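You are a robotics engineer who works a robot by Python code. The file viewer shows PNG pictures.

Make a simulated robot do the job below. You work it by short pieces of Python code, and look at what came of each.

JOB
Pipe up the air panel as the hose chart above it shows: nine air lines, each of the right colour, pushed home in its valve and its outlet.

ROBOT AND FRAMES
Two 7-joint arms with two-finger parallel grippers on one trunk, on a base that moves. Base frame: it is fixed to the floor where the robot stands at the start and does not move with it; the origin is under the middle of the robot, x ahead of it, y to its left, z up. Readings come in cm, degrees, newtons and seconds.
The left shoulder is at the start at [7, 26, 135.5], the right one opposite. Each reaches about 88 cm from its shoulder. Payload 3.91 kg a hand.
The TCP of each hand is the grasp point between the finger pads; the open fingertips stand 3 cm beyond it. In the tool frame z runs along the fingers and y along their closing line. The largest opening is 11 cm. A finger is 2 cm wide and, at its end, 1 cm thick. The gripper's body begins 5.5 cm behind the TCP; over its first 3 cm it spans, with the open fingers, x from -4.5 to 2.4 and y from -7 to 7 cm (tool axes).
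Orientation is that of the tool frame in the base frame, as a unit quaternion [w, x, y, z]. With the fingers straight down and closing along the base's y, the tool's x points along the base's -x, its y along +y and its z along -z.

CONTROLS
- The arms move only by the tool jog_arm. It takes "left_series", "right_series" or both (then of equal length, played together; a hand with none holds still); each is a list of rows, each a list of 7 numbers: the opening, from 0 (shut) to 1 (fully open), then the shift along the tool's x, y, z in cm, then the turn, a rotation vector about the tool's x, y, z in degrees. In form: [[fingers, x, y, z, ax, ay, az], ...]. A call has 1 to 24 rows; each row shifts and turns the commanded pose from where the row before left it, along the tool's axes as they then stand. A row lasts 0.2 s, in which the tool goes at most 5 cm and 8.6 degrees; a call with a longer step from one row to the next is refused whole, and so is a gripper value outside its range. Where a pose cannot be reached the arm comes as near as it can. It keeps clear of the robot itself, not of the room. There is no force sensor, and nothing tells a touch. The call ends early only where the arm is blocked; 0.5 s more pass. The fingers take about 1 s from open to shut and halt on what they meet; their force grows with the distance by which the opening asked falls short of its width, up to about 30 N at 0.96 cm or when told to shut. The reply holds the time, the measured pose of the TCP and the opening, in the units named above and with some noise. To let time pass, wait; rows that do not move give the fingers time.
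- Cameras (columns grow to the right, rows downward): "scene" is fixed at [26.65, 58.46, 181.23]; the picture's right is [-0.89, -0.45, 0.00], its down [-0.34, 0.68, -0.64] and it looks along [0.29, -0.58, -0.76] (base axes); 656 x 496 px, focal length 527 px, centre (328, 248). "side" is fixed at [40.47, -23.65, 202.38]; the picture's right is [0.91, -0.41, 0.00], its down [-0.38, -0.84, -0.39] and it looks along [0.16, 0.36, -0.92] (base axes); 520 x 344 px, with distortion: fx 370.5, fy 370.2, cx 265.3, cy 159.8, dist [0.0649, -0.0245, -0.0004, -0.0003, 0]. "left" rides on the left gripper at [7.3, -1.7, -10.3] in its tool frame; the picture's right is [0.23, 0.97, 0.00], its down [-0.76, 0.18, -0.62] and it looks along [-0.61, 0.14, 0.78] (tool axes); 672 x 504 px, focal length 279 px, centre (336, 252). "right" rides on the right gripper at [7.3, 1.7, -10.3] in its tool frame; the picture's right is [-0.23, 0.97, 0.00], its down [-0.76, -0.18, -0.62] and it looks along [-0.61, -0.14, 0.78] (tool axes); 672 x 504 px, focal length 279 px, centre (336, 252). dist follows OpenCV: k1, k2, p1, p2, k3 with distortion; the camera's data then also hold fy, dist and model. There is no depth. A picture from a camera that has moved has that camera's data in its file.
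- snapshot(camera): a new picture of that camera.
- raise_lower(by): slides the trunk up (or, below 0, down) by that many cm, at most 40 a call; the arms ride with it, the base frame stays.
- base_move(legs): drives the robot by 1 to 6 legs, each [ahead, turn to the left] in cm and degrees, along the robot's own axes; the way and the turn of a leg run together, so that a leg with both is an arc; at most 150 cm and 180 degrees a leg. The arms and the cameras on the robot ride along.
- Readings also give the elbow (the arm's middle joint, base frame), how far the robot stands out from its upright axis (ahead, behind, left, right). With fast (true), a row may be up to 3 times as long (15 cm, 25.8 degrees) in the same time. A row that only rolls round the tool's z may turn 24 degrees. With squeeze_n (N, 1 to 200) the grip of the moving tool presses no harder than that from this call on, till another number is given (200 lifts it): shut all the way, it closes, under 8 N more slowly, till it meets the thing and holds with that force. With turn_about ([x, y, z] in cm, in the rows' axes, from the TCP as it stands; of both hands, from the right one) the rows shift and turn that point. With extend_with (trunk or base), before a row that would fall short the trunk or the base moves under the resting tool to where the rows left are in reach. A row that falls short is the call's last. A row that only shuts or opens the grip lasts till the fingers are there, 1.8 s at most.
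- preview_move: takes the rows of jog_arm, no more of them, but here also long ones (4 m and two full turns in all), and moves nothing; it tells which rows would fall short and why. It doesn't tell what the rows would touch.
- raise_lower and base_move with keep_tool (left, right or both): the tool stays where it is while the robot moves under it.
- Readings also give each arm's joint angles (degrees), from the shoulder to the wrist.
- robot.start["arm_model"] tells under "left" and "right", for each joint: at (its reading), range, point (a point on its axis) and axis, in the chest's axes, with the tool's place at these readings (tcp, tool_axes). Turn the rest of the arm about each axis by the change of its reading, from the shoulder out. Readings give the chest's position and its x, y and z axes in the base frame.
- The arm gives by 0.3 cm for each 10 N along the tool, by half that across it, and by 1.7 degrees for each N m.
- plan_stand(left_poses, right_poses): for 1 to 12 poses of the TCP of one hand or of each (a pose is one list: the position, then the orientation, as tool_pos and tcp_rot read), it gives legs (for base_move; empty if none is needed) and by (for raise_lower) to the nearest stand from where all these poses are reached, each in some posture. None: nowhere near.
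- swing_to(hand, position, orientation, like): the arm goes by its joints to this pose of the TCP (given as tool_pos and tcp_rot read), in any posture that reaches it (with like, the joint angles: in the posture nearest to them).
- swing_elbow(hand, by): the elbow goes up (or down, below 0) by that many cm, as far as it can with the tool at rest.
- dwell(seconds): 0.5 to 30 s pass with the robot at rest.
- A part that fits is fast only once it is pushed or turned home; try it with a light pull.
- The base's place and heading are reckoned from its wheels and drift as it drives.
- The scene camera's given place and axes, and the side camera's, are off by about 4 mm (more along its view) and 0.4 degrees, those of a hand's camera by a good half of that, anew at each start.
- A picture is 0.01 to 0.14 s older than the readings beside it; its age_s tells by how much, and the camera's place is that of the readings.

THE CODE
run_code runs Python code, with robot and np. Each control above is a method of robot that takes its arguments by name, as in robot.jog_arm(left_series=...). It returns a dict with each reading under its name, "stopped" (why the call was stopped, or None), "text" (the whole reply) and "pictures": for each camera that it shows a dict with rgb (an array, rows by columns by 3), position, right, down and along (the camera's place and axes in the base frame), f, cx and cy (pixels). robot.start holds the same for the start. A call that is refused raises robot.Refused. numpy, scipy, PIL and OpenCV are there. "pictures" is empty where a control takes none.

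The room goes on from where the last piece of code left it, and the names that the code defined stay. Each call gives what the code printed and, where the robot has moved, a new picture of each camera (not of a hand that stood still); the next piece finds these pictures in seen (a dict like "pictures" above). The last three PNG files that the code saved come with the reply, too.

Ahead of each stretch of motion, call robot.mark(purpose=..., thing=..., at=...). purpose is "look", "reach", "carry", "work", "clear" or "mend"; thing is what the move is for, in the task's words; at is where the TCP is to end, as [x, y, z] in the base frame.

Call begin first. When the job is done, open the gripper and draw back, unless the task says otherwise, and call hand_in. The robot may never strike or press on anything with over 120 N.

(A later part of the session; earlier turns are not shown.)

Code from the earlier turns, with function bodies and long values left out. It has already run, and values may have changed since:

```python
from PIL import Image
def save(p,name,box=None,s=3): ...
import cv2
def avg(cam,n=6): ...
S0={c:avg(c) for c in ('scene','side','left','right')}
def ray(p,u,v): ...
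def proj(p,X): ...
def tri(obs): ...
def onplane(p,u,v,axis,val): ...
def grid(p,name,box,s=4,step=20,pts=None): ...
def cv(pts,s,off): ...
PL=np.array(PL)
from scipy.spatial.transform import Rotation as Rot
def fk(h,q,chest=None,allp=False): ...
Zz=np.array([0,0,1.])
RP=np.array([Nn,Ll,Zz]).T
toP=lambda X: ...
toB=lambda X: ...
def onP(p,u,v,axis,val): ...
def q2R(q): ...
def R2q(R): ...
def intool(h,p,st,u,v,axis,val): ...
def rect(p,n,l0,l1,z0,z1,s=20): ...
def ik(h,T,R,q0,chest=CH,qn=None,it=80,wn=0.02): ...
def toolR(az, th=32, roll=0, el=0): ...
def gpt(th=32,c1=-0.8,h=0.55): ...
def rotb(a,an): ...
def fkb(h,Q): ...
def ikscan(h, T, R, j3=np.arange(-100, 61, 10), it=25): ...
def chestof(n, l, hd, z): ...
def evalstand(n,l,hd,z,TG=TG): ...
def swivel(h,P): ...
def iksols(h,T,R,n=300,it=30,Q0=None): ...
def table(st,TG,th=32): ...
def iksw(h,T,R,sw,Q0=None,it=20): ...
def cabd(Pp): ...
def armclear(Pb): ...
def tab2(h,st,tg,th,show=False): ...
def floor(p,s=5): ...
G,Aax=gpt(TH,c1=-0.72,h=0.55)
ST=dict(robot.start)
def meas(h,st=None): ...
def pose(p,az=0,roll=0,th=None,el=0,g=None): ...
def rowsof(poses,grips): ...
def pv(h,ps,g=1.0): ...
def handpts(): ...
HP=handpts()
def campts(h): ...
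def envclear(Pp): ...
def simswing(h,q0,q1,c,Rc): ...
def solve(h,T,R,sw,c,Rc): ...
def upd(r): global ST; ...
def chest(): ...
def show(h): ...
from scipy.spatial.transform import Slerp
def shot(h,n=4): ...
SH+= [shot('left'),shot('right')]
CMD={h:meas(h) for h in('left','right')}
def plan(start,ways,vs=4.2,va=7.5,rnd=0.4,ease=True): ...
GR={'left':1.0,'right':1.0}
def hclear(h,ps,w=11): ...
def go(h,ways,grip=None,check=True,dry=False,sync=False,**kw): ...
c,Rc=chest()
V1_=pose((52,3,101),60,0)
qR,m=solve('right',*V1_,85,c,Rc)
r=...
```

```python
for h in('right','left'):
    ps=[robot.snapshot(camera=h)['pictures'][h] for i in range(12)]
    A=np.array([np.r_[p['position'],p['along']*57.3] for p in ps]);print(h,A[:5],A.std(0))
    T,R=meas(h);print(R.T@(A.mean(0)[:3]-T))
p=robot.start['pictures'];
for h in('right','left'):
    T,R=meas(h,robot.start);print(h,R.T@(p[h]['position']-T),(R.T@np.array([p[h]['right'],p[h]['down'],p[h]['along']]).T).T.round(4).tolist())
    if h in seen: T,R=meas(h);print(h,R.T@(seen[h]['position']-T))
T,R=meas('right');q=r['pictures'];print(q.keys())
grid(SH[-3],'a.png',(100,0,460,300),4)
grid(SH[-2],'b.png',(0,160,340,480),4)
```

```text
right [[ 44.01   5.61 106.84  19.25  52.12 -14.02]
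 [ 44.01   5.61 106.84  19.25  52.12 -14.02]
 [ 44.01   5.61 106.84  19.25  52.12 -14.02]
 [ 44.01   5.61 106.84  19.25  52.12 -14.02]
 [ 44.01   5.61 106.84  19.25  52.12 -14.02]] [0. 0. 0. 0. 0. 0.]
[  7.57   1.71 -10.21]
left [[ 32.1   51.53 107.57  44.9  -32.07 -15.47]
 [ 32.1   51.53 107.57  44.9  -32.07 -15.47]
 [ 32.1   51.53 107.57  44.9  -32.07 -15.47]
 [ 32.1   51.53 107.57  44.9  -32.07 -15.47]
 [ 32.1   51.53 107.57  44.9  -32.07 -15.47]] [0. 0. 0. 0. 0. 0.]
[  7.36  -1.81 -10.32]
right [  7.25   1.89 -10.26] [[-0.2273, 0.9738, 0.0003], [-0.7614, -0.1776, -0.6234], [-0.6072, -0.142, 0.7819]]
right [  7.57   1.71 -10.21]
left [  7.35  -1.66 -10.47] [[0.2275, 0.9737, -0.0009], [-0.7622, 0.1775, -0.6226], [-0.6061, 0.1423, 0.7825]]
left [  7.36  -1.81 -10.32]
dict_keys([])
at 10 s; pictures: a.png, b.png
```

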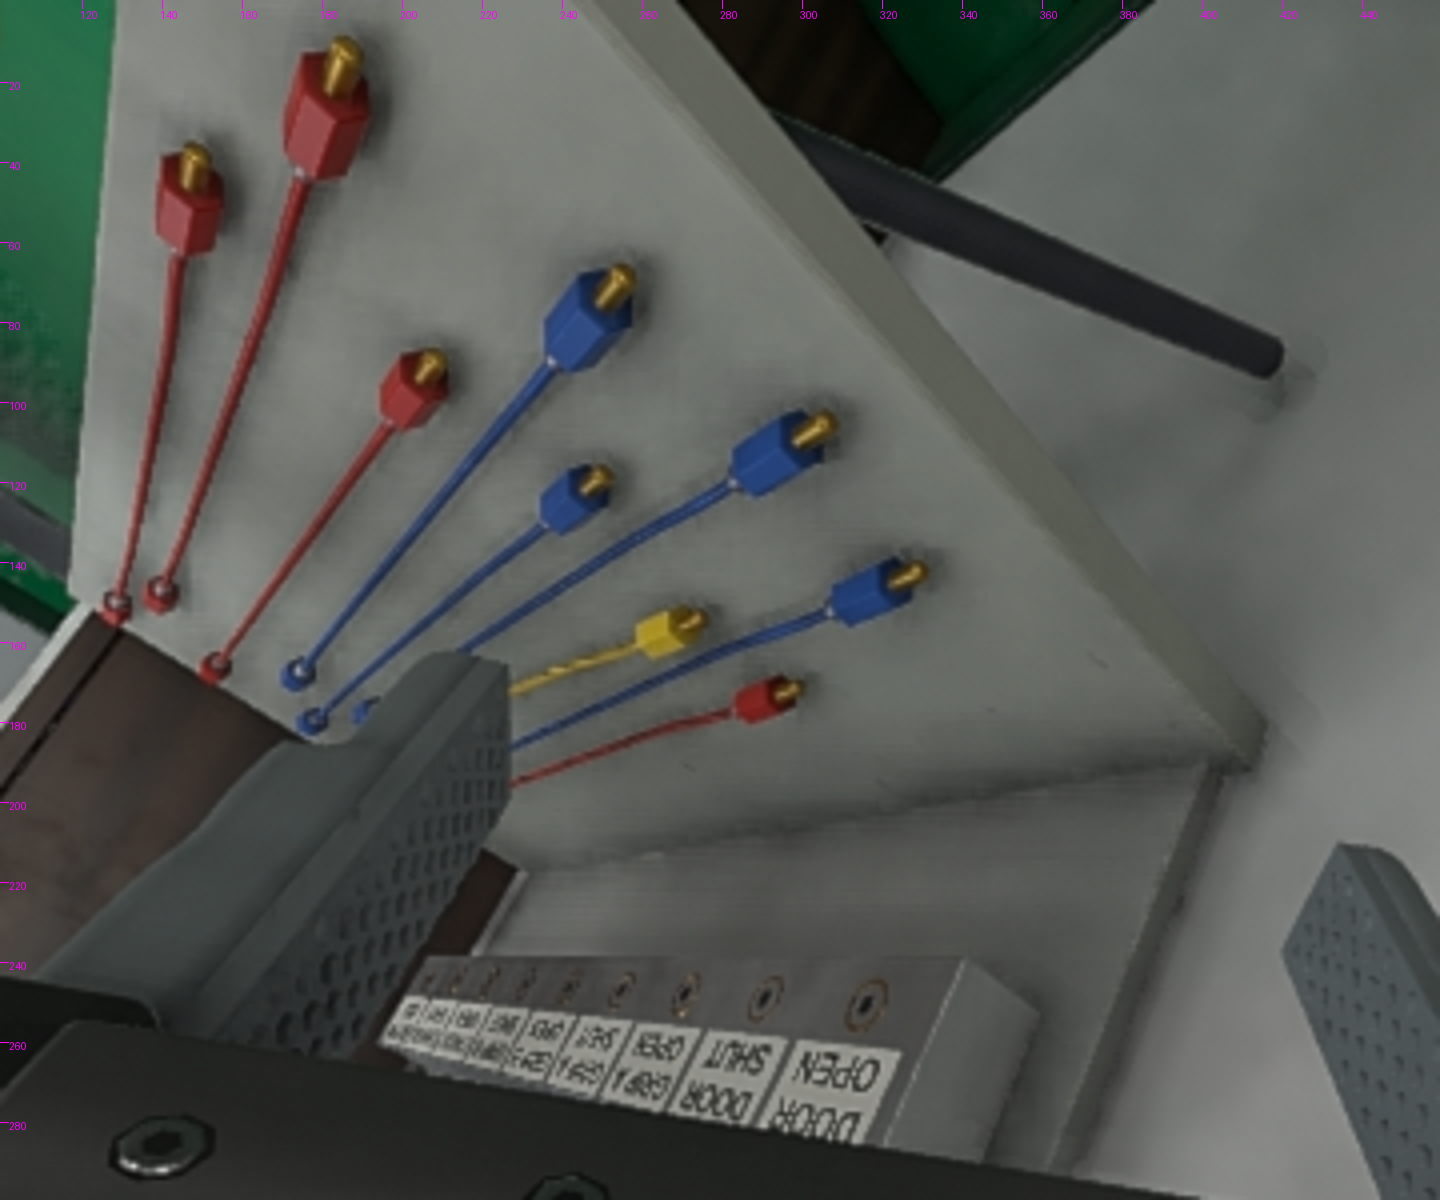

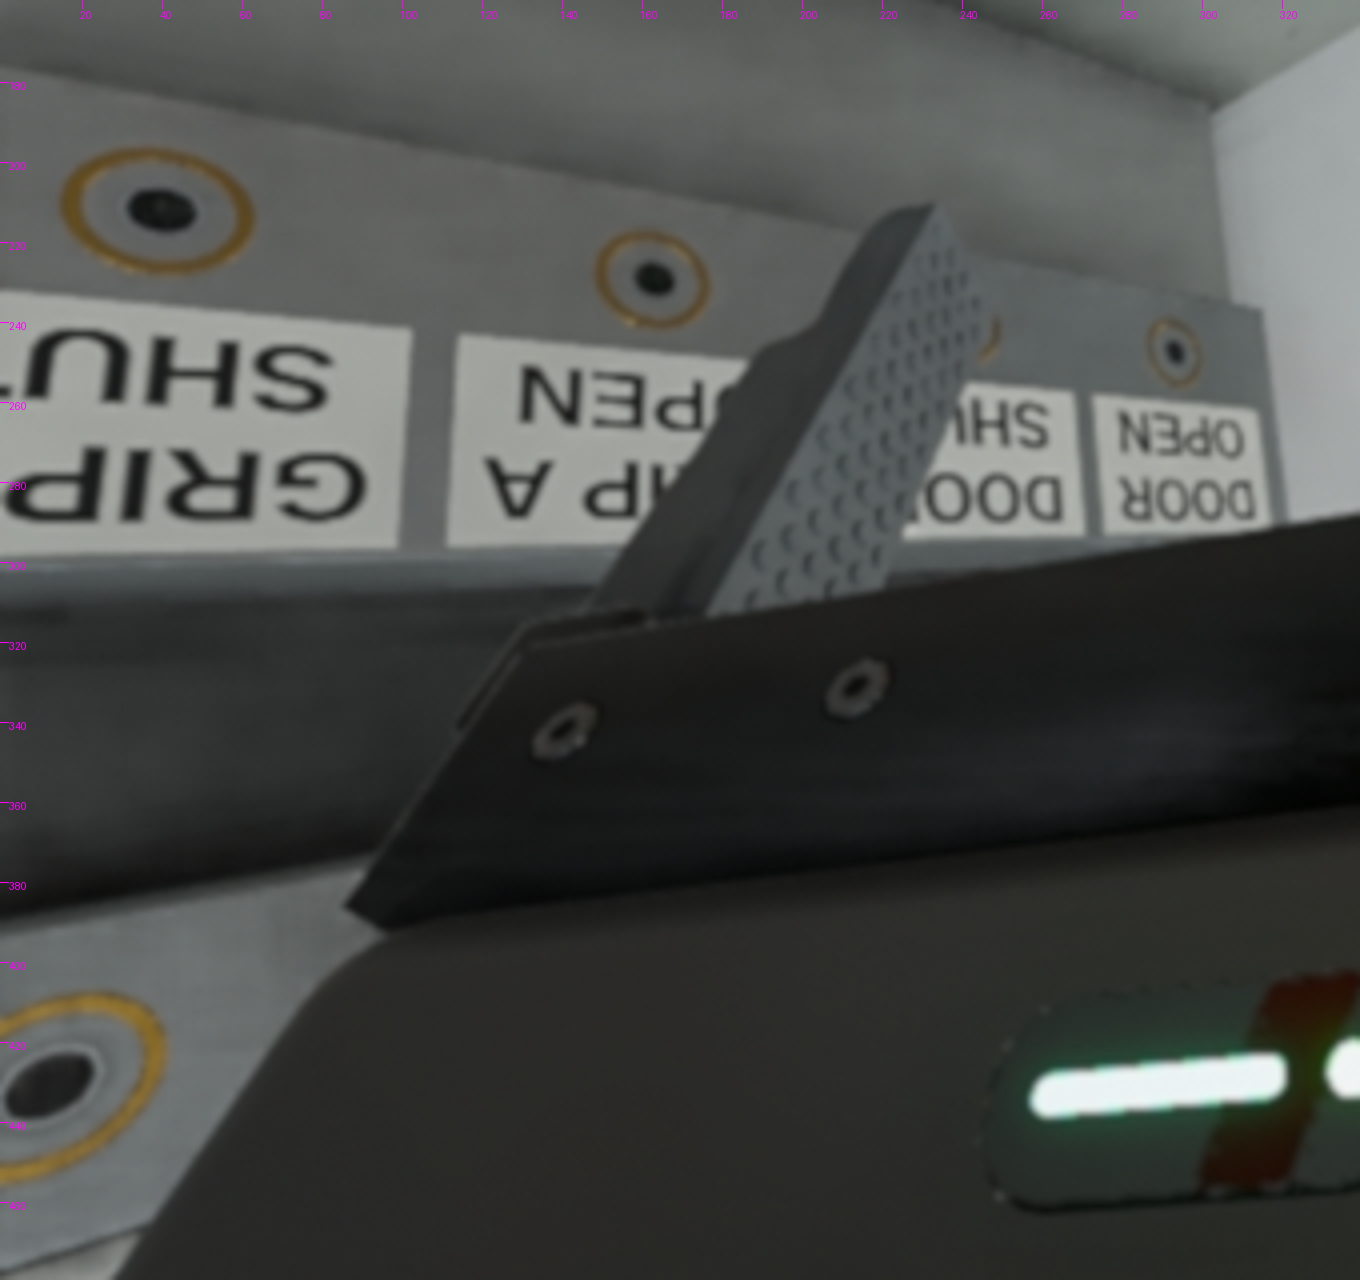

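```python
from scipy.optimize import least_squares
from scipy import ndimage as ndi
def nomR(h):
    s=1 if h=='right' else -1
    M=np.array([[-.2275*s,.9738,0],[-.7617,-.1778*s,-.623],[-.6067,-.1418*s,.7822]]).T
    return Rot.from_matrix(M).as_matrix()
MT={h:(np.array([7.33,1.71*(1 if h=='right' else -1),-10.3]),nomR(h)) for h in('left','right')}
def cam(p,mt=None):
    t,R=mt or MT[p['h']];Rw=p['R']@R
    return dict(p,position=p['T']+p['R']@t,right=Rw[:,0],down=Rw[:,1],along=Rw[:,2])
def camtool(h,mt=None):
    t,R=mt or MT[h];return dict(position=t,right=R[:,0],down=R[:,1],along=R[:,2],f=279.3,cx=335.5,cy=251.5)
for p in SH: p['cx']=335.5;p['cy']=251.5
FT={'right':[((1,-5.5,3),(233.0,210.5)),((-1,-5.5,3),(249.5,238.3)),((1,5.5,3),(440.4,165.8)),((-1,5.5,3),(440.9,200.9))],
    'left':[((1,-5.5,3),(227.0,166.0)),((-1,-5.5,3),(227.3,202.5)),((1,5.5,3),(433.8,210.3)),((-1,5.5,3),(420,237.5))]}
for h in FT:
    X=np.array([a for a,b in FT[h]],float);U=np.array([b for a,b in FT[h]])
    s=least_squares(lambda t:(proj(camtool(h,(t,MT[h][1])),X)-U).ravel(),MT[h][0]);print(h,s.x,s.fun);MT[h]=(s.x,MT[h][1])
# panel model: offsets in panel frame + yaw about the row's middle
PAN=np.array([64.5,-13.65,99.0,0.0,6.2,11.0])
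def port(row,k,pan=None):
    n0,l0,z0,yaw,pitch,gap=PAN if pan is None else pan;d=(5-k)*pitch;y=np.radians(yaw)
    return np.array([n0-d*np.sin(y),l0+d*np.cos(y),z0+(gap if row=='V' else 0)])
def patch(c,P0,r=1.8,s=30):
    y=np.radians(PAN[3]);ax=np.array([-np.sin(y),np.cos(y),0]);g=np.arange(-int(r*s),int(r*s)+1)/s
    A,B=np.meshgrid(-g,-g);X=toB(P0+A[...,None]*ax+B[...,None]*Zz);uv=proj(c,X).astype(np.float32)
    return cv2.remap(c['rgb'],uv[...,0],uv[...,1],cv2.INTER_CUBIC),ax
def findport(c,P0,r=1.9,s=30):
    im,ax=patch(c,P0,r,s);f=im.astype(np.float32);Y=f.mean(2);br=(f[...,0]-f[...,2]);m=int(1.1*s);g=np.arange(-m,m+1)/s;rr=np.hypot(*np.meshgrid(g,g))
    t1=np.exp(-((rr-0.83)/0.1)**2).astype(np.float32);t2=-(1/(1+np.exp((rr-0.31)/0.05))).astype(np.float32)
    m2=int(.6*s);t2=t2[m-m2:m+m2+1,m-m2:m+m2+1]
    c1=cv2.matchTemplate(br,t1,cv2.TM_CCOEFF_NORMED);c2=cv2.matchTemplate(Y,t2,cv2.TM_CCOEFF_NORMED)[m-m2:-(m-m2),m-m2:-(m-m2)]
    cc=c1+c2;i,j=np.unravel_index(cc.argmax(),cc.shape);di=dj=0
    if 0<i<cc.shape[0]-1 and 0<j<cc.shape[1]-1:
        di=.5*(cc[i-1,j]-cc[i+1,j])/(cc[i-1,j]-2*cc[i,j]+cc[i+1,j]);dj=.5*(cc[i,j-1]-cc[i,j+1])/(cc[i,j-1]-2*cc[i,j]+cc[i,j+1])
    h0=(cc.shape[0]-1)/2;dl=-(j+dj-h0)/s;dz=-(i+di-h0)/s
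    im=im.copy();cv2.circle(im,(int((j+dj+m)*16),int((i+di+m)*16)),int(.83*s*16),(0,255,0),1,cv2.LINE_AA,4)
    return proj(c,toB(P0+dl*ax+dz*Zz)),(dl,dz),(float(c1[i,j]),float(c2[i,j])),im
def hidden(p,uv):
    u,v=uv
    if not(12<u<660 and 8<v<495): return True
    if p['h']=='left': u=671-u
    if v>322-(u-130)*0.145-6 and u>75 and u<620: return True
    if v>400 and u>40: return True
    w=p['w']/2;ct=camtool(p['h'])
    for sg in(-1,1):
        X=np.array([(x,sg*y,z) for x in(-1.05,1.05) for y,z in((w,3),(w+1,3),(w,-5.5),(w+1.6,-5.5),(w+1.5,0))])
        if cv2.pointPolygonTest(cv2.convexHull(proj(ct,X).astype(np.float32)),(float(uv[0]),float(uv[1])),True)>-5: return True
    return False
USED=set()
def seeports(p,save=None,thr=1.0,verbose=True):
    c=cam(p);out=[];ims=[]
    for row in 'OV':
        for k in range(1,10):
            P0=port(row,k)
            if (row,k) in USED or (toB(P0)-c['position'])@c['along']<3 or hidden(p,proj(c,toB(P0))): continue
            uv,d,sc,im=findport(c,P0)
            if sum(sc)>thr and min(sc)>0.3: out.append((row,k,uv));ims.append(im)
            if verbose: print(row,k,np.array(d),np.array(sc),end=' | ')
    if verbose: print()
    p['ports']=out;return ims
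rowsim=[]
for i,p in enumerate(SH):
    print(i,p['h']);ims=seeports(p)
    if ims: rowsim.append(np.hstack(ims+[ims[0]*0]*(12-len(ims)))[:,:12*115])
Image.fromarray(np.vstack(rowsim)).save('a.png')
```

```text
right [  7.27   1.67 -10.34] [ 0.68 -0.4  -0.6   0.69  0.2  -0.33 -0.33  0.12]
left [  7.32  -1.52 -10.35] [ 0.18 -0.23  0.17 -1.25  0.37  0.01 -0.81  1.65]
0 left
O 1 [-0.29  0.36] [0.14 0.53] | O 2 [0.03 0.8 ] [0.13 0.64] | O 3 [0.23 0.8 ] [0.11 0.55] | O 4 [0.8  0.77] [0.04 0.54] | O 5 [-0.8 -0.6] [0.06 0.54] | O 6 [ 0.27 -0.8 ] [0.15 0.36] | O 7 [ 0.64 -0.31] [0.09 0.62] | O 8 [-0.8  -0.23] [0.05 0.51] | O 9 [ 0.21 -0.6 ] [0.04 0.52] | V 1 [-0.07  0.35] [0.26 0.66] | V 2 [0.06 0.76] [0.25 0.75] | V 3 [0.2 0.8] [0.21 0.71] | V 4 [0.37 0.8 ] [0.2  0.44] | V 5 [-0.8   0.23] [0.01 0.58] | V 6 [-0.77  0.6 ] [-0.01  0.63] | V 7 [-0.32 -0.55] [-0.07  0.4 ] | V 8 [-0.1  -0.34] [-0.06  0.43] | V 9 [ 0.11 -0.57] [0.14 0.39] | 
1 right
O 1 [-0.11  0.1 ] [0.49 0.94] | O 2 [-0.12  0.16] [0.55 0.93] | O 6 [0.09 0.31] [0.39 0.95] | O 7 [0.17 0.38] [0.27 0.92] | O 8 [0.31 0.44] [0.35 0.92] | O 9 [0.4  0.46] [0.25 0.89] | V 1 [-0.17  0.06] [0.6  0.93] | V 2 [-0.16  0.09] [0.59 0.95] | V 6 [0.03 0.37] [0.26 0.44] | 
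2 left
O 1 [0.15 0.73] [0.33 0.87] | O 2 [0.3 0.8] [0.26 0.72] | O 3 [0.37 0.8 ] [0.07 0.72] | O 4 [0.5 0.8] [0.18 0.49] | O 5 [-0.8  -0.43] [-0.03  0.8 ] | O 6 [-0.34  0.5 ] [0.07 0.58] | V 1 [0.14 0.41] [0.4 0.9] | V 2 [0.3  0.56] [0.47 0.79] | V 3 [0.46 0.68] [0.35 0.83] | V 4 [0.67 0.8 ] [0.46 0.82] | 
3 right
O 2 [0.05 0.31] [0.44 0.9 ] | O 3 [0.09 0.34] [0.45 0.93] | O 4 [0.16 0.41] [0.33 0.93] | O 5 [0.24 0.44] [0.36 0.93] | O 6 [0.34 0.55] [0.26 0.92] | O 7 [0.51 0.66] [0.28 0.87] | O 8 [0.61 0.63] [0.24 0.86] | V 2 [0.03 0.18] [0.57 0.96] | V 3 [0.07 0.22] [0.57 0.97] | V 4 [0.13 0.27] [0.54 0.96] | V 5 [0.21 0.3 ] [0.51 0.95] | V 6 [0.3  0.35] [0.56 0.95] | V 7 [0.44 0.37] [0.43 0.94] | V 8 [0.59 0.43] [0.41 0.89] | V 9 [0.68 0.52] [0.29 0.8 ] | 
4 left
O 1 [0.32 0.16] [0.7  0.92] | O 2 [0.48 0.17] [0.62 0.96] | O 3 [0.67 0.22] [0.37 0.92] | O 4 [0.8  0.27] [0.37 0.82] | O 5 [0.8 0.3] [0.22 0.61] | O 6 [-0.64 -0.07] [-0.01  0.5 ] | O 7 [-0.8   0.37] [-0.04  0.55] | O 8 [-0.31  0.22] [-0.02  0.56] | 
5 right
O 1 [0.08 0.01] [0.77 0.97] | O 3 [0.22 0.03] [0.93 0.97] | O 4 [0.36 0.05] [0.97 0.95] | 
6 left
O 1 [0.29 0.15] [0.7  0.92] | O 2 [0.43 0.19] [0.61 0.92] | O 3 [0.59 0.21] [0.5  0.94] | O 4 [0.8  0.23] [0.41 0.81] | O 5 [0.8 0.3] [0.26 0.66] | O 6 [-0.78  0.09] [-0.    0.75] | O 7 [-0.12 -0.71] [-0.03  0.28] | O 8 [-0.8   0.43] [0.12 0.64] |
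at 10 s; pictures: a.png
```

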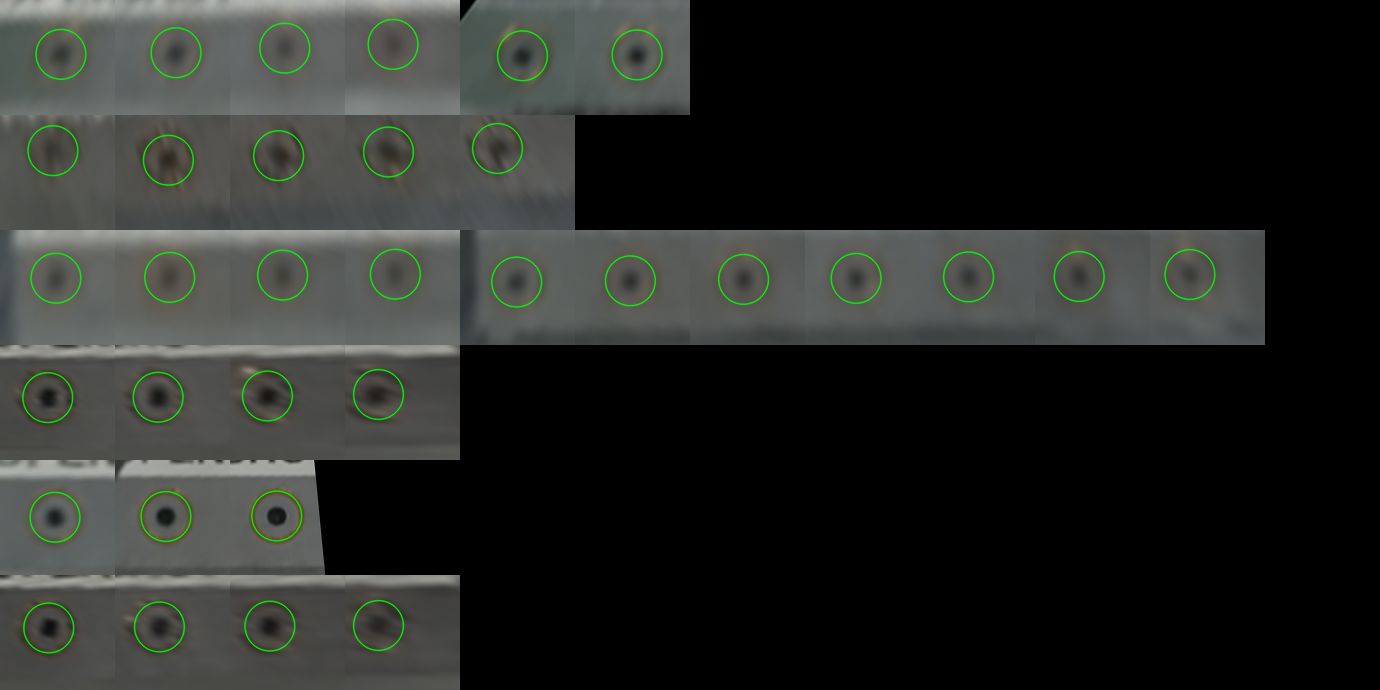

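```python
PAN=np.array([64.5,-13.3,99.1,0.0,6.1,10.9])
for i,p in enumerate(SH): p['ep']=0 if i<2 else 1
EP={0:PAN.copy(),1:PAN.copy()}
NOM={h:(np.array([7.33,1.71*(1 if h=='right' else -1),-10.3]),nomR(h)) for h in('left','right')}
def bundle(shots,verbose=True):
    global PAN
    eps=sorted({p['ep'] for p in shots});sh=[p for p in shots if p.get('ports')]
    def unpack(x):
        mt={h:(NOM[h][0]+x[6*i:6*i+3],NOM[h][1]@Rot.from_rotvec(np.radians(x[6*i+3:6*i+6])).as_matrix()) for i,h in enumerate(('left','right'))}
        pans={e:np.array([x[15+3*i],x[16+3*i],x[12],x[17+3*i],x[13],x[14]]) for i,e in enumerate(eps)}
        return mt,pans,x[15+3*len(eps):].reshape(-1,6)
    def res(x,rep=False):
        mt,pans,dn=unpack(x);r=[x[0:3]/.25,x[3:6]/.3,x[6:9]/.25,x[9:12]/.3,(dn[:,:3]/.04).ravel(),(dn[:,3:]/.1).ravel(),x[17:15+3*len(eps):3]/1.0]
        for h in FT: r.append(((proj(camtool(h,mt[h]),np.array([a for a,b in FT[h]],float))-np.array([b for a,b in FT[h]]))/1.0).ravel())
        for p,d in zip(sh,dn):
            c=cam(dict(p,T=p['T']+d[:3],R=Rot.from_rotvec(np.radians(d[3:])).as_matrix()@p['R']),mt[p['h']])
            e=proj(c,toB([port(a,k,pans[p['ep']]) for a,k,_ in p['ports']]))-np.array([u for _,_,u in p['ports']]);r.append((e/.3).ravel())
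            if rep: print(p['h'],p['t'],len(e),'rms',np.sqrt((e**2).mean()).round(2),d)
        return np.concatenate(r)
    x0=np.r_[np.zeros(12),PAN[2],PAN[4],PAN[5],np.concatenate([EP[e][[0,1,3]] for e in eps]),np.zeros(6*len(sh))]
    s=least_squares(res,x0,loss='soft_l1',f_scale=2);mt,pans,dn=unpack(s.x);MT.update(mt);EP.update(pans);PAN=EP[max(eps)].copy()
    if verbose: res(s.x,True);print('mount',s.x[:12],'sd',np.sqrt(np.diag(np.linalg.inv(s.jac.T@s.jac)))[:15+3*len(eps)]);print({e:v.round(3).tolist() for e,v in pans.items()})
for it in range(2):
    for p in SH:
        PAN=EP[p['ep']].copy();seeports(p,thr=1.2,verbose=False)
    bundle(SH,it==1)
from scipy.special import ndtr
DIM=np.array([2.4,0.8,1.3,0.28,0.7,0.42,0.22])  # body L, body R, pin L, pin r, ferrule L, ferrule r, hose r
_a=np.arange(16)*np.pi/8;CIR=np.c_[np.cos(_a),np.sin(_a)];_b=np.arange(6)*np.pi/3;HEX=np.c_[np.cos(_b),np.sin(_b)]
def ring(x,r,C=CIR): return np.c_[np.full(len(C),x),C*r]
def softpoly(uv,px,sg):
    hl=cv2.convexHull(uv.astype(np.float32),returnPoints=False)[:,0];v=uv[hl];e=np.roll(v,-1,0)-v;L=np.linalg.norm(e,axis=1);k=L>1e-6
    n=np.c_[e[k,1],-e[k,0]]/L[k,None];v=v[k];n*=np.sign(((v-v.mean(0))*n).sum(1).sum())
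    return ndtr(-(px@n.T-(v*n).sum(1)).max(1)/sg)
def plugmasks(c,C,R,px,dim,sg):
    Lb,Rb,Lp,rp,Lf,rf,rh=dim;P=lambda X:proj(c,C+X@R.T);o=R.T@(c['position']-C)
    pin=softpoly(P(np.r_[ring(Lb/2,rp),ring(Lb/2+Lp-rp,rp),ring(Lb/2+Lp-rp*.5,rp*.87),ring(Lb/2+Lp-rp*.13,rp*.5),[[Lb/2+Lp,0,0]]]),px,sg)
    fer=softpoly(P(np.r_[ring(-Lb/2,rf),ring(-Lb/2-Lf,rf)]),px,sg);hose=softpoly(P(np.r_[ring(-Lb/2-Lf,rh),ring(-Lb/2-Lf-2,rh)]),px,sg)
    f=P(ring(Lb/2,Rb,HEX));b=P(ring(-Lb/2,Rb,HEX));body=softpoly(np.r_[f,b],px,sg);fs=[]
    for i in range(6):
        j=(i+1)%6;nn=(HEX[i]+HEX[j])/np.sqrt(3);vis=o[1:]@nn-Rb*.866
        fs.append(softpoly(np.array([f[i],f[j],b[j],b[i]]),px,sg)*min(1,vis/1.5) if vis>0.05 else 0*body)
    fs.append(softpoly(b,px,sg) if o[0]<-Lb/2-.05 else softpoly(f,px,sg) if o[0]>Lb/2+.05 else 0*body)
    fs=np.array(fs)+1e-9;fs=fs/fs.sum(0)
    order=['p','b','f','h'] if o[0]<-Lb/2 else ['h','f','b','p'] if o[0]>Lb/2 else ['p','h','f','b']
    m=dict(p=pin,b=body,f=fer,h=hose);rem=np.ones(len(px));w={}
    for k in order[::-1]: w[k]=m[k]*rem;rem=rem*(1-m[k])
    return np.c_[(fs*w['b']).T,w['p'],w['f'],w['h'],rem]
CW=np.array([[.12,.12,.12],[.7,-.7,0],[.4,.4,-.8]]).T
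def roi(c,C,R,pad=4,occ=None):
    Lb,Rb,Lp=DIM[:3];m=np.zeros(c['rgb'].shape[:2],np.uint8)
    for X in(np.r_[ring(Lb/2,Rb),ring(-Lb/2,Rb)],np.r_[ring(Lb/2,.3),ring(Lb/2+Lp,.3)],np.r_[ring(-Lb/2,.45),ring(-Lb/2-.9,.45)]):
        cv2.fillConvexPoly(m,cv2.convexHull(proj(c,C+X@R.T).round().astype(np.int32)),1)
    m=cv2.dilate(m,cv2.getStructuringElement(cv2.MORPH_ELLIPSE,(2*pad+1,2*pad+1)))
    if occ is not None: m[occ>0]=0
    v,u=np.nonzero(m);return np.c_[u,v].astype(float),c['rgb'][v,u].astype(float)@CW
SIG={'left':0.7,'right':1.2}
def plugres(c,C,R,px,val,dim=None,sg=None):
    M=plugmasks(c,C,R,px,DIM if dim is None else dim,sg or SIG.get(c.get('h'),.8))
    A=M.T@M+1e-2*np.eye(M.shape[1]);D=np.zeros((7,M.shape[1]));D[:,:7]=np.eye(7)-1/7;A+=1.0*D.T@D
    return (val-M@np.linalg.solve(A,M.T@val)).ravel()
def plugR(az,el=0,roll=0): return RP@Rot.from_euler('ZYX',[az,-el,roll],degrees=True).as_matrix()
def drawplug(c,items,name=None,s=8,r=45):
    ims=[]
    for C,R in items:
        u0,v0=(proj(c,C)-r).round().astype(int);im=np.array(Image.fromarray(c['rgb']).crop((u0,v0,u0+2*r,v0+2*r)).resize((2*r*s,2*r*s),Image.BICUBIC))
        Lb,Rb,Lp,rp,Lf,rf,rh=DIM;P=lambda X:((proj(c,C+X@R.T)-(u0,v0)+.5)*s).round().astype(np.int32)
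        f=P(ring(Lb/2,Rb,HEX));b=P(ring(-Lb/2,Rb,HEX));cv2.polylines(im,[f,b,P(ring(Lb/2+Lp-rp,rp)),P(ring(-Lb/2-Lf,rf))],True,(0,255,0),1,cv2.LINE_AA)
        for x,y in zip(f,b): cv2.line(im,tuple(map(int,x)),tuple(map(int,y)),(0,255,0),1,cv2.LINE_AA)
        cv2.circle(im,tuple(map(int,P(np.array([[Lb/2+Lp,0,0]]))[0])),2,(255,0,255),-1);ims.append(im)
    im=np.hstack(ims)
    if name: Image.fromarray(im).save(name)
    return im
PP=toP(PL);AZ=np.array([np.degrees(np.arctan2(*(PP[i]-PP[i^1])[1::-1])) for i in range(18)]);print(AZ)
cs=[cam(SH[5]),cam(SH[6])];ids=[0,2,4,6,8,10]
x=np.r_[DIM,np.concatenate([np.r_[PP[i],AZ[i]] for i in ids])]
for pad,sg in((7,2.5),(4,None),(3,None)):
    rois=[[roi(c,toB(x[7+4*j:10+4*j]),plugR(x[10+4*j]),pad) for c in cs] for j in range(len(ids))]
    for j,i in enumerate(ids):
        f=lambda y:np.concatenate([plugres(c,toB(y[:3]),plugR(y[3]),*ro,dim=x[:7],sg=sg) for c,ro in zip(cs,rois[j])]+[[(y[3]-AZ[i])*10]])
        x[7+4*j:11+4*j]=least_squares(f,x[7+4*j:11+4*j],loss='soft_l1',f_scale=5,diff_step=None,x_scale=[1,1,1,10],max_nfev=25).x
    if sg is None:
        f=lambda d:np.concatenate([plugres(c,toB(x[7+4*j:10+4*j]),plugR(x[10+4*j]),*ro,dim=d) for j in range(len(ids)) for c,ro in zip(cs,rois[j])])
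        x[:7]=least_squares(f,x[:7],loss='soft_l1',f_scale=5,max_nfev=15).x
DIM=x[:7].copy();print(DIM.round(3).tolist());print(x[7:].reshape(-1,4))
it=[(toB(x[7+4*j:10+4*j]),plugR(x[10+4*j])) for j in range(6)]
Image.fromarray(np.vstack([drawplug(c,it[a:a+3],s=7,r=32) for c in cs for a in(0,3)])).save('a.png')
```

```text
right 0 6 rms 0.06 [-0.   -0.    0.   -0.02 -0.02 -0.01]
left 1.6 4 rms 0.1 [ 0.01  0.01  0.    0.02 -0.01  0.05]
right 1.6 10 rms 0.09 [ 0.    0.02 -0.02  0.06  0.04  0.04]
left 4.5 4 rms 0.06 [-0.01 -0.   -0.01  0.    0.01 -0.03]
right 9.8 3 rms 0.13 [-0.   -0.04  0.03 -0.01 -0.04 -0.04]
left 9.8 4 rms 0.04 [-0.    0.   -0.01  0.    0.01  0.  ]
mount [-0.03  0.14 -0.04  0.04  0.19  0.1  -0.02 -0.02 -0.11 -0.06 -0.01 -0.12] sd [0.05 0.05 0.06 0.11 0.13 0.13 0.04 0.05 0.06 0.11 0.14 0.12 0.05 0.01 0.04 0.13 0.14 0.23 0.09 0.08 0.15]
{0: [64.732, -13.606, 99.03, 0.522, 6.167, 10.963], 1: [64.841, -13.367, 99.03, 0.464, 6.167, 10.963]}
[ 90.47 -89.53  90.61 -89.39  88.01 -91.99  89.39 -90.61  90.3  -89.7   91.1  -88.9   89.69 -90.31  90.38 -89.62  90.93 -89.07]
[2.43, 0.739, 1.39, 0.251, 0.784, 0.425, 0.194]
[[60.59  2.62 88.67 90.8 ]
 [58.24 12.2  88.7  90.58]
 [56.58  1.91 88.71 88.51]
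 [53.57 13.61 88.7  89.12]
 [51.43  4.73 88.67 90.78]
 [48.56 11.96 88.69 91.3 ]]
at 10 s; pictures: a.png
```

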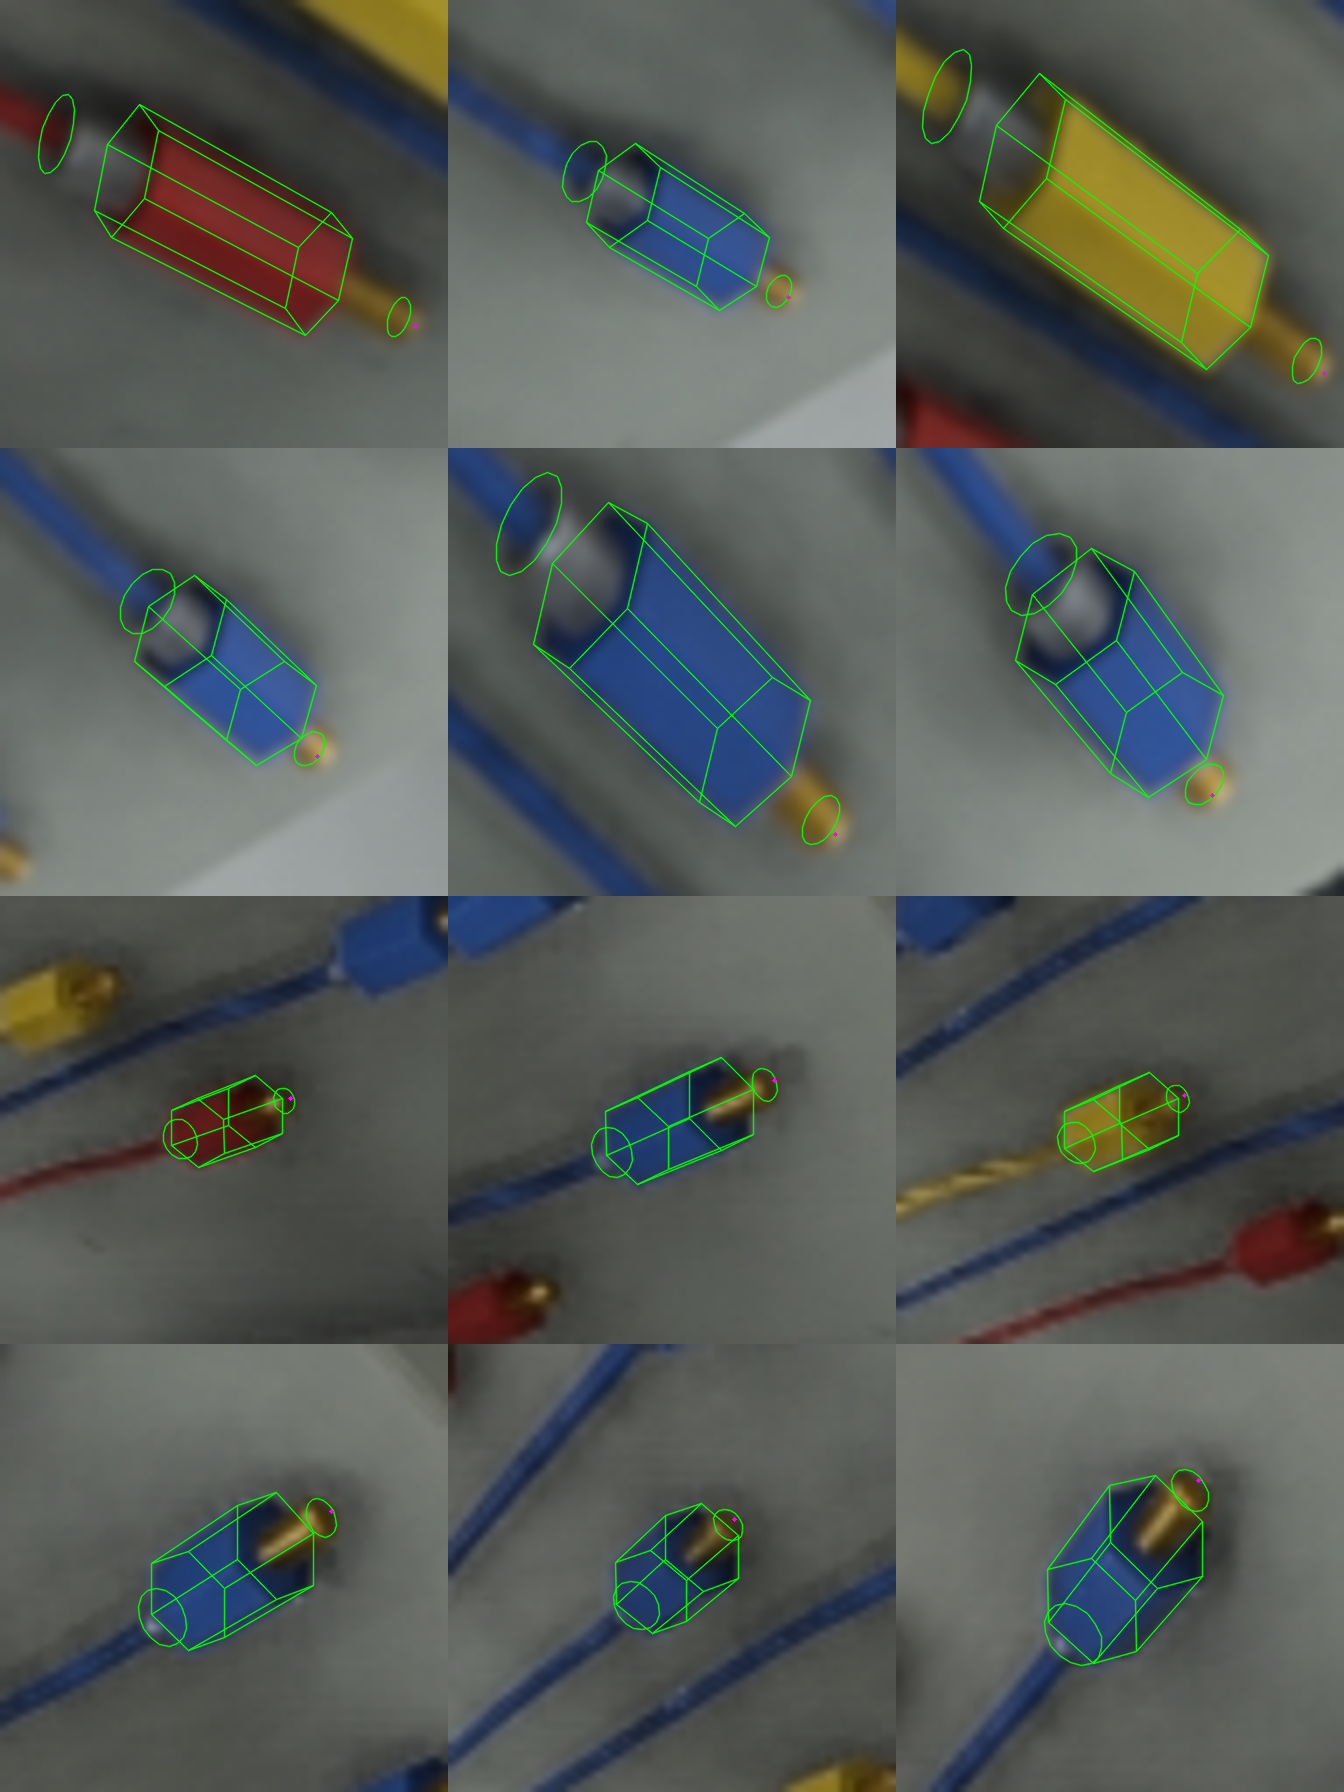

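```python
ZP=88.69
def envclear(Pp):
    def box(lo,hi):
        d=np.maximum(np.array(lo)-Pp,Pp-np.array(hi));return np.linalg.norm(np.maximum(d,0),axis=-1)+np.minimum(d.max(-1),0)
    y=np.radians(PAN[3]);Pp=np.array(Pp,float).copy();Pp[...,0]+=(Pp[...,1]-PAN[1])*y-(PAN[0]-64.8);Pp[...,1]-=PAN[1]+13.4
    return np.minimum.reduce([68.5-Pp[...,0],box((37.9,-45.5,86),(70,18.5,88.04)),box((64.8,-42,97.3),(70,15,119)),box((39.5,-110,0),(90,-48,220))])
def fitplug(ps,P0,az,free_z=False,el=0,roll=0,name=None,occ=True,prior=0.3,stages=((8,3.0),(4,None),(3,None))):
    cs=[cam(p) if 'T' in p else p for p in ps];y=np.r_[P0,az,el,roll];y0=y.copy()
    fr=[0,1,3]+([2,4,5] if free_z else [])
    oc=[fingermask(p) if occ and 'T' in p else None for p in ps]
    for pad,sg in stages:
        ros=[roi(c,toB(y[:3]),plugR(*y[3:]),pad,o) for c,o in zip(cs,oc)]
        def f(v):
            w=y.copy();w[fr]=v
            return np.concatenate([plugres(c,toB(w[:3]),plugR(*w[3:]),*ro,sg=sg) for c,ro in zip(cs,ros)]+[(w-y0)[3:]*prior])
        s=least_squares(f,y[fr],loss='soft_l1',f_scale=5,x_scale=np.array([1,1,1,20,20,40.])[fr],max_nfev=30);y[fr]=s.x
    if name: Image.fromarray(np.hstack([drawplug(c,[(toB(y[:3]),plugR(*y[3:]))],s=7,r=45) for c in cs])).save(name)
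    print('plug',y,'rms',np.sqrt(np.mean(s.fun**2)).round(2));return y
def fingermask(p,sides=(-1,1)):
    m=np.zeros(p['rgb'].shape[:2],np.uint8);w=p['w']/2;ct=camtool(p['h'])
    for sg in sides:
        X=np.array([(x,sg*y,z) for x in(-1,1) for y,z in((w,3),(w+.9,3),(w,-5.5),(w+1.6,-5.5),(w+1.4,0))])
        cv2.fillConvexPoly(m,cv2.convexHull(proj(ct,X).round().astype(np.int32)),1)
    X=np.array([(2.45,y,z) for y in(-5.4,5.4) for z in(-5.5,-8.5)]);cv2.fillConvexPoly(m,cv2.convexHull(proj(ct,X).round().astype(np.int32)),1)
    return m
EPN=1
def take(h,n=3):
    p=shot(h,n);p['cx']=335.5;p['cy']=251.5;p['ep']=EPN;return p
tgt=np.array([58.24,12.2,ZP]);az=85
r=go('right',[pose(tgt+[-1,-2,6.5],78),pose(tgt+[0,0,2.2],az)],grip=0.25,sync=True)
p=take('right');seeports(p);SH.append(p)
y=fitplug([p],tgt,90.6,name='a.png')
pl=take('left');grid(pl,'b.png',(200,60,440,300),5)
```

```text
err [-0.09  0.05  0.16] deg [ 0.04  0.05 -0.19]
right grip pt [58.16 12.25 91.05] axis [0.09 1.   0.  ] w 2.71 q [ 65.9   0.2 -86.8  55.2 -47.    1.6  51.4] sw [92.] elbow [ 42. -23. 120.] cab [16.9] chest z 135.57 t 11.2

plug [58.09 12.07 88.69 91.23  0.    0.  ] rms 4.86
at 11 s; pictures: scene, right, side, a.png, b.png
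```

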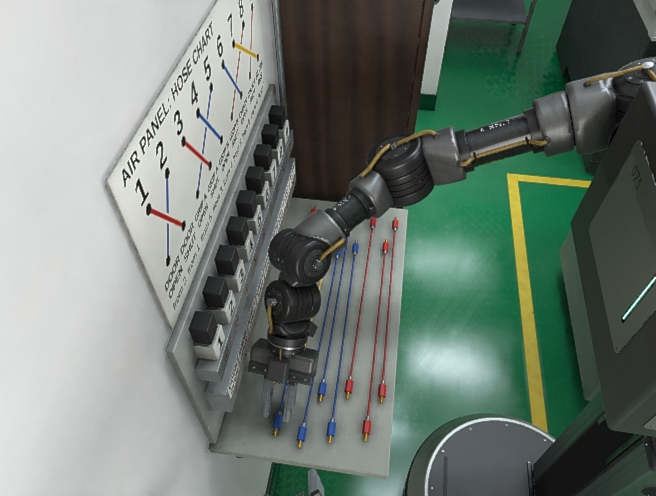

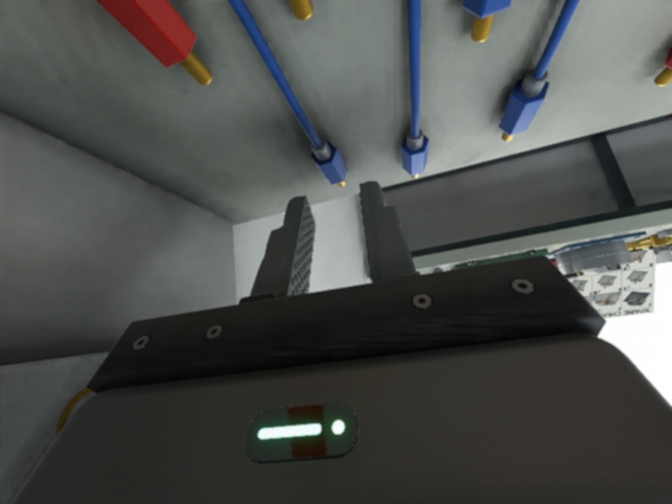

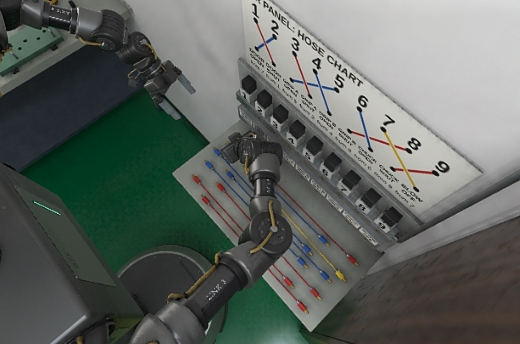

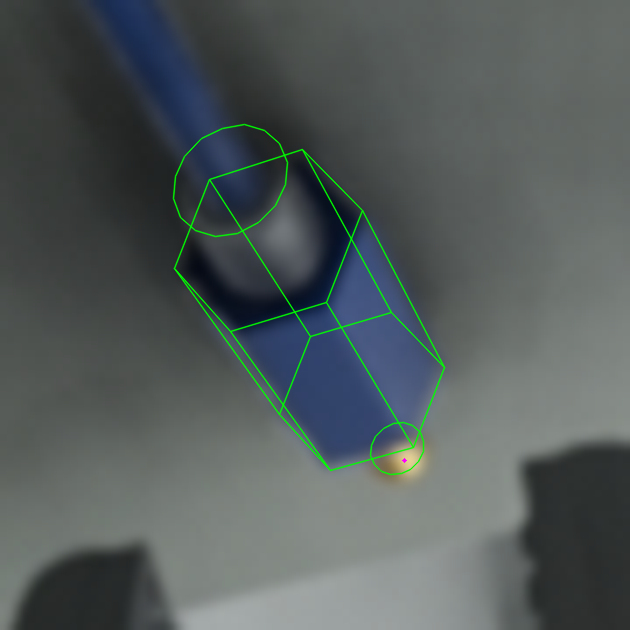

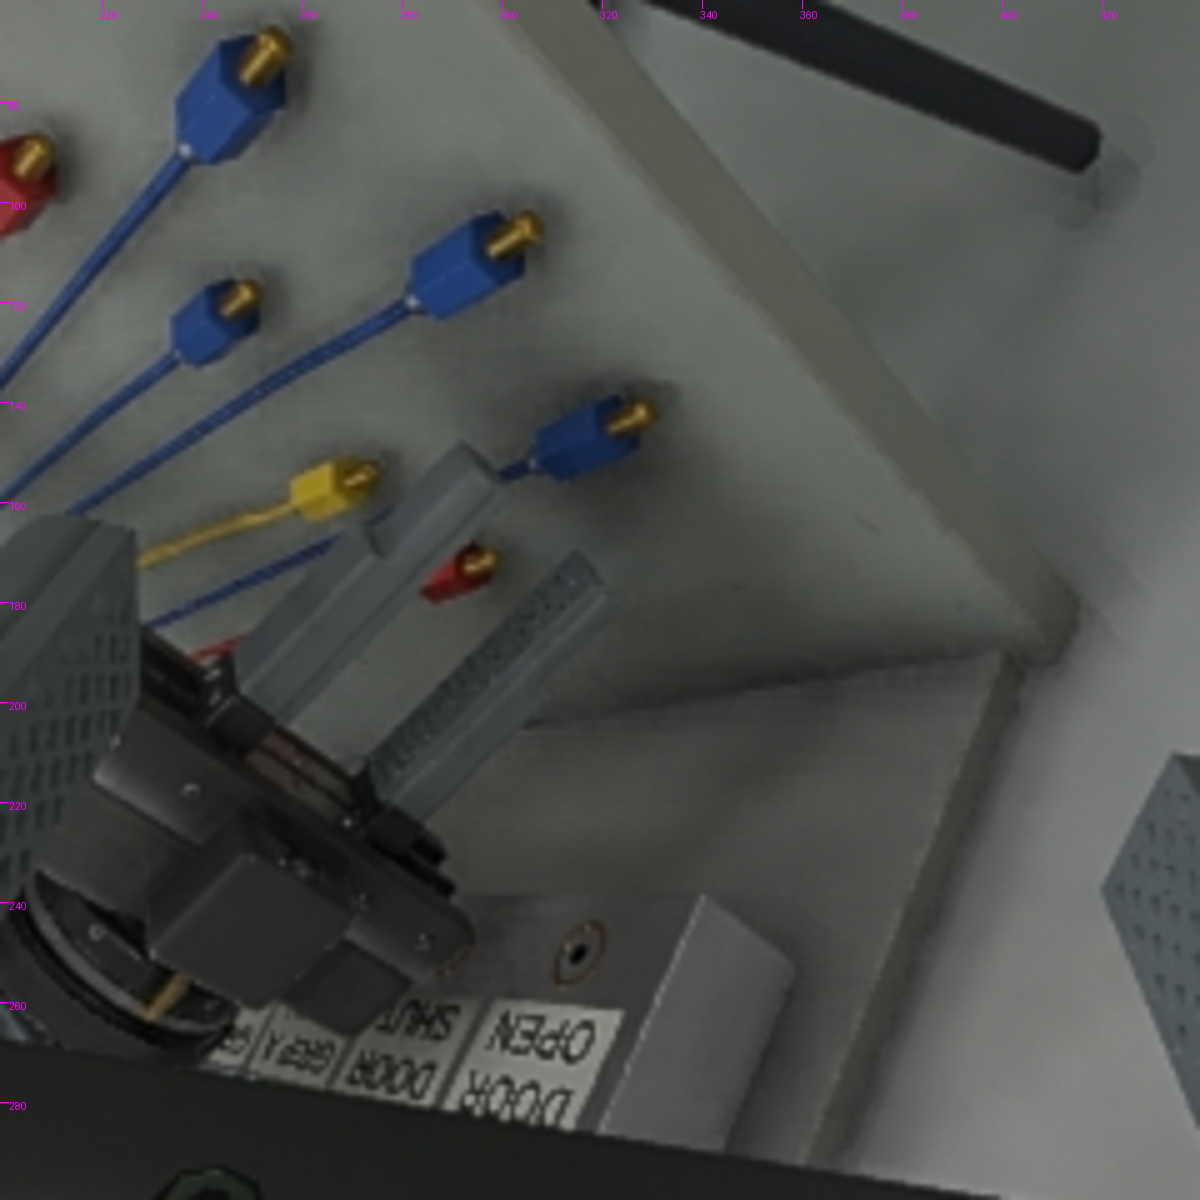

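```python
print(p['R'].T@(p['position']-p['T']))
T0=meas('right')[0]
upd(robot.dwell(seconds=0.5));print(toP(meas('right')[0]-T0),toP(meas('right')[0]-CMD['right'][0]));show('right');show('left')
p=take('right');pl=take('left');print(p['R'].T@(p['position']-p['T']))
y=fitplug([p],tgt,90.6);y=fitplug([pl],tgt,90.6);y=fitplug([p,pl],tgt,90.6,free_z=True,name='a.png',prior=3)
y=fitplug([p],[60.59,2.62,ZP],90.6);y=fitplug([p],[53.57,13.61,ZP],89.1);y=fitplug([p],[48.56,11.96,ZP],91.3)
```

```text
[  7.45   1.49 -10.25]
[-0.01 -0.03  0.01] [-0.1   0.02  0.17]
right grip pt [58.15 12.22 91.06] axis [ 0.09  1.   -0.  ] w 2.71 q [ 65.8   0.3 -86.8  55.4 -46.9   1.3  51.6] sw [91.] elbow [ 42. -23. 120.] cab [16.8] chest z 135.57 t 11.7
left grip pt [ 54.    27.27 101.14] axis [ 0.53 -0.85 -0.  ] w 11.01 q [  96.3   55.2 -126.1   99.1  -23.8   20.3   86.1] sw [121.] elbow [ 31.  56. 136.] cab [82.2] chest z 135.57 t 11.7
[  7.51   1.61 -10.21]
plug [58.1  12.07 88.69 91.21  0.    0.  ] rms 5.13
plug [58.2  12.18 88.69 90.87  0.    0.  ] rms 2.81
plug [58.13 12.14 88.66 90.69  0.16 -0.85] rms 4.91
plug [60.41  2.61 88.69 90.44  0.    0.  ] rms 3.21
plug [53.48 13.52 88.69 89.94  0.    0.  ] rms 6.98
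plug [48.55 11.83 88.69 91.37  0.    0.  ] rms 8.07
at 12 s; pictures: scene, side, a.png
```

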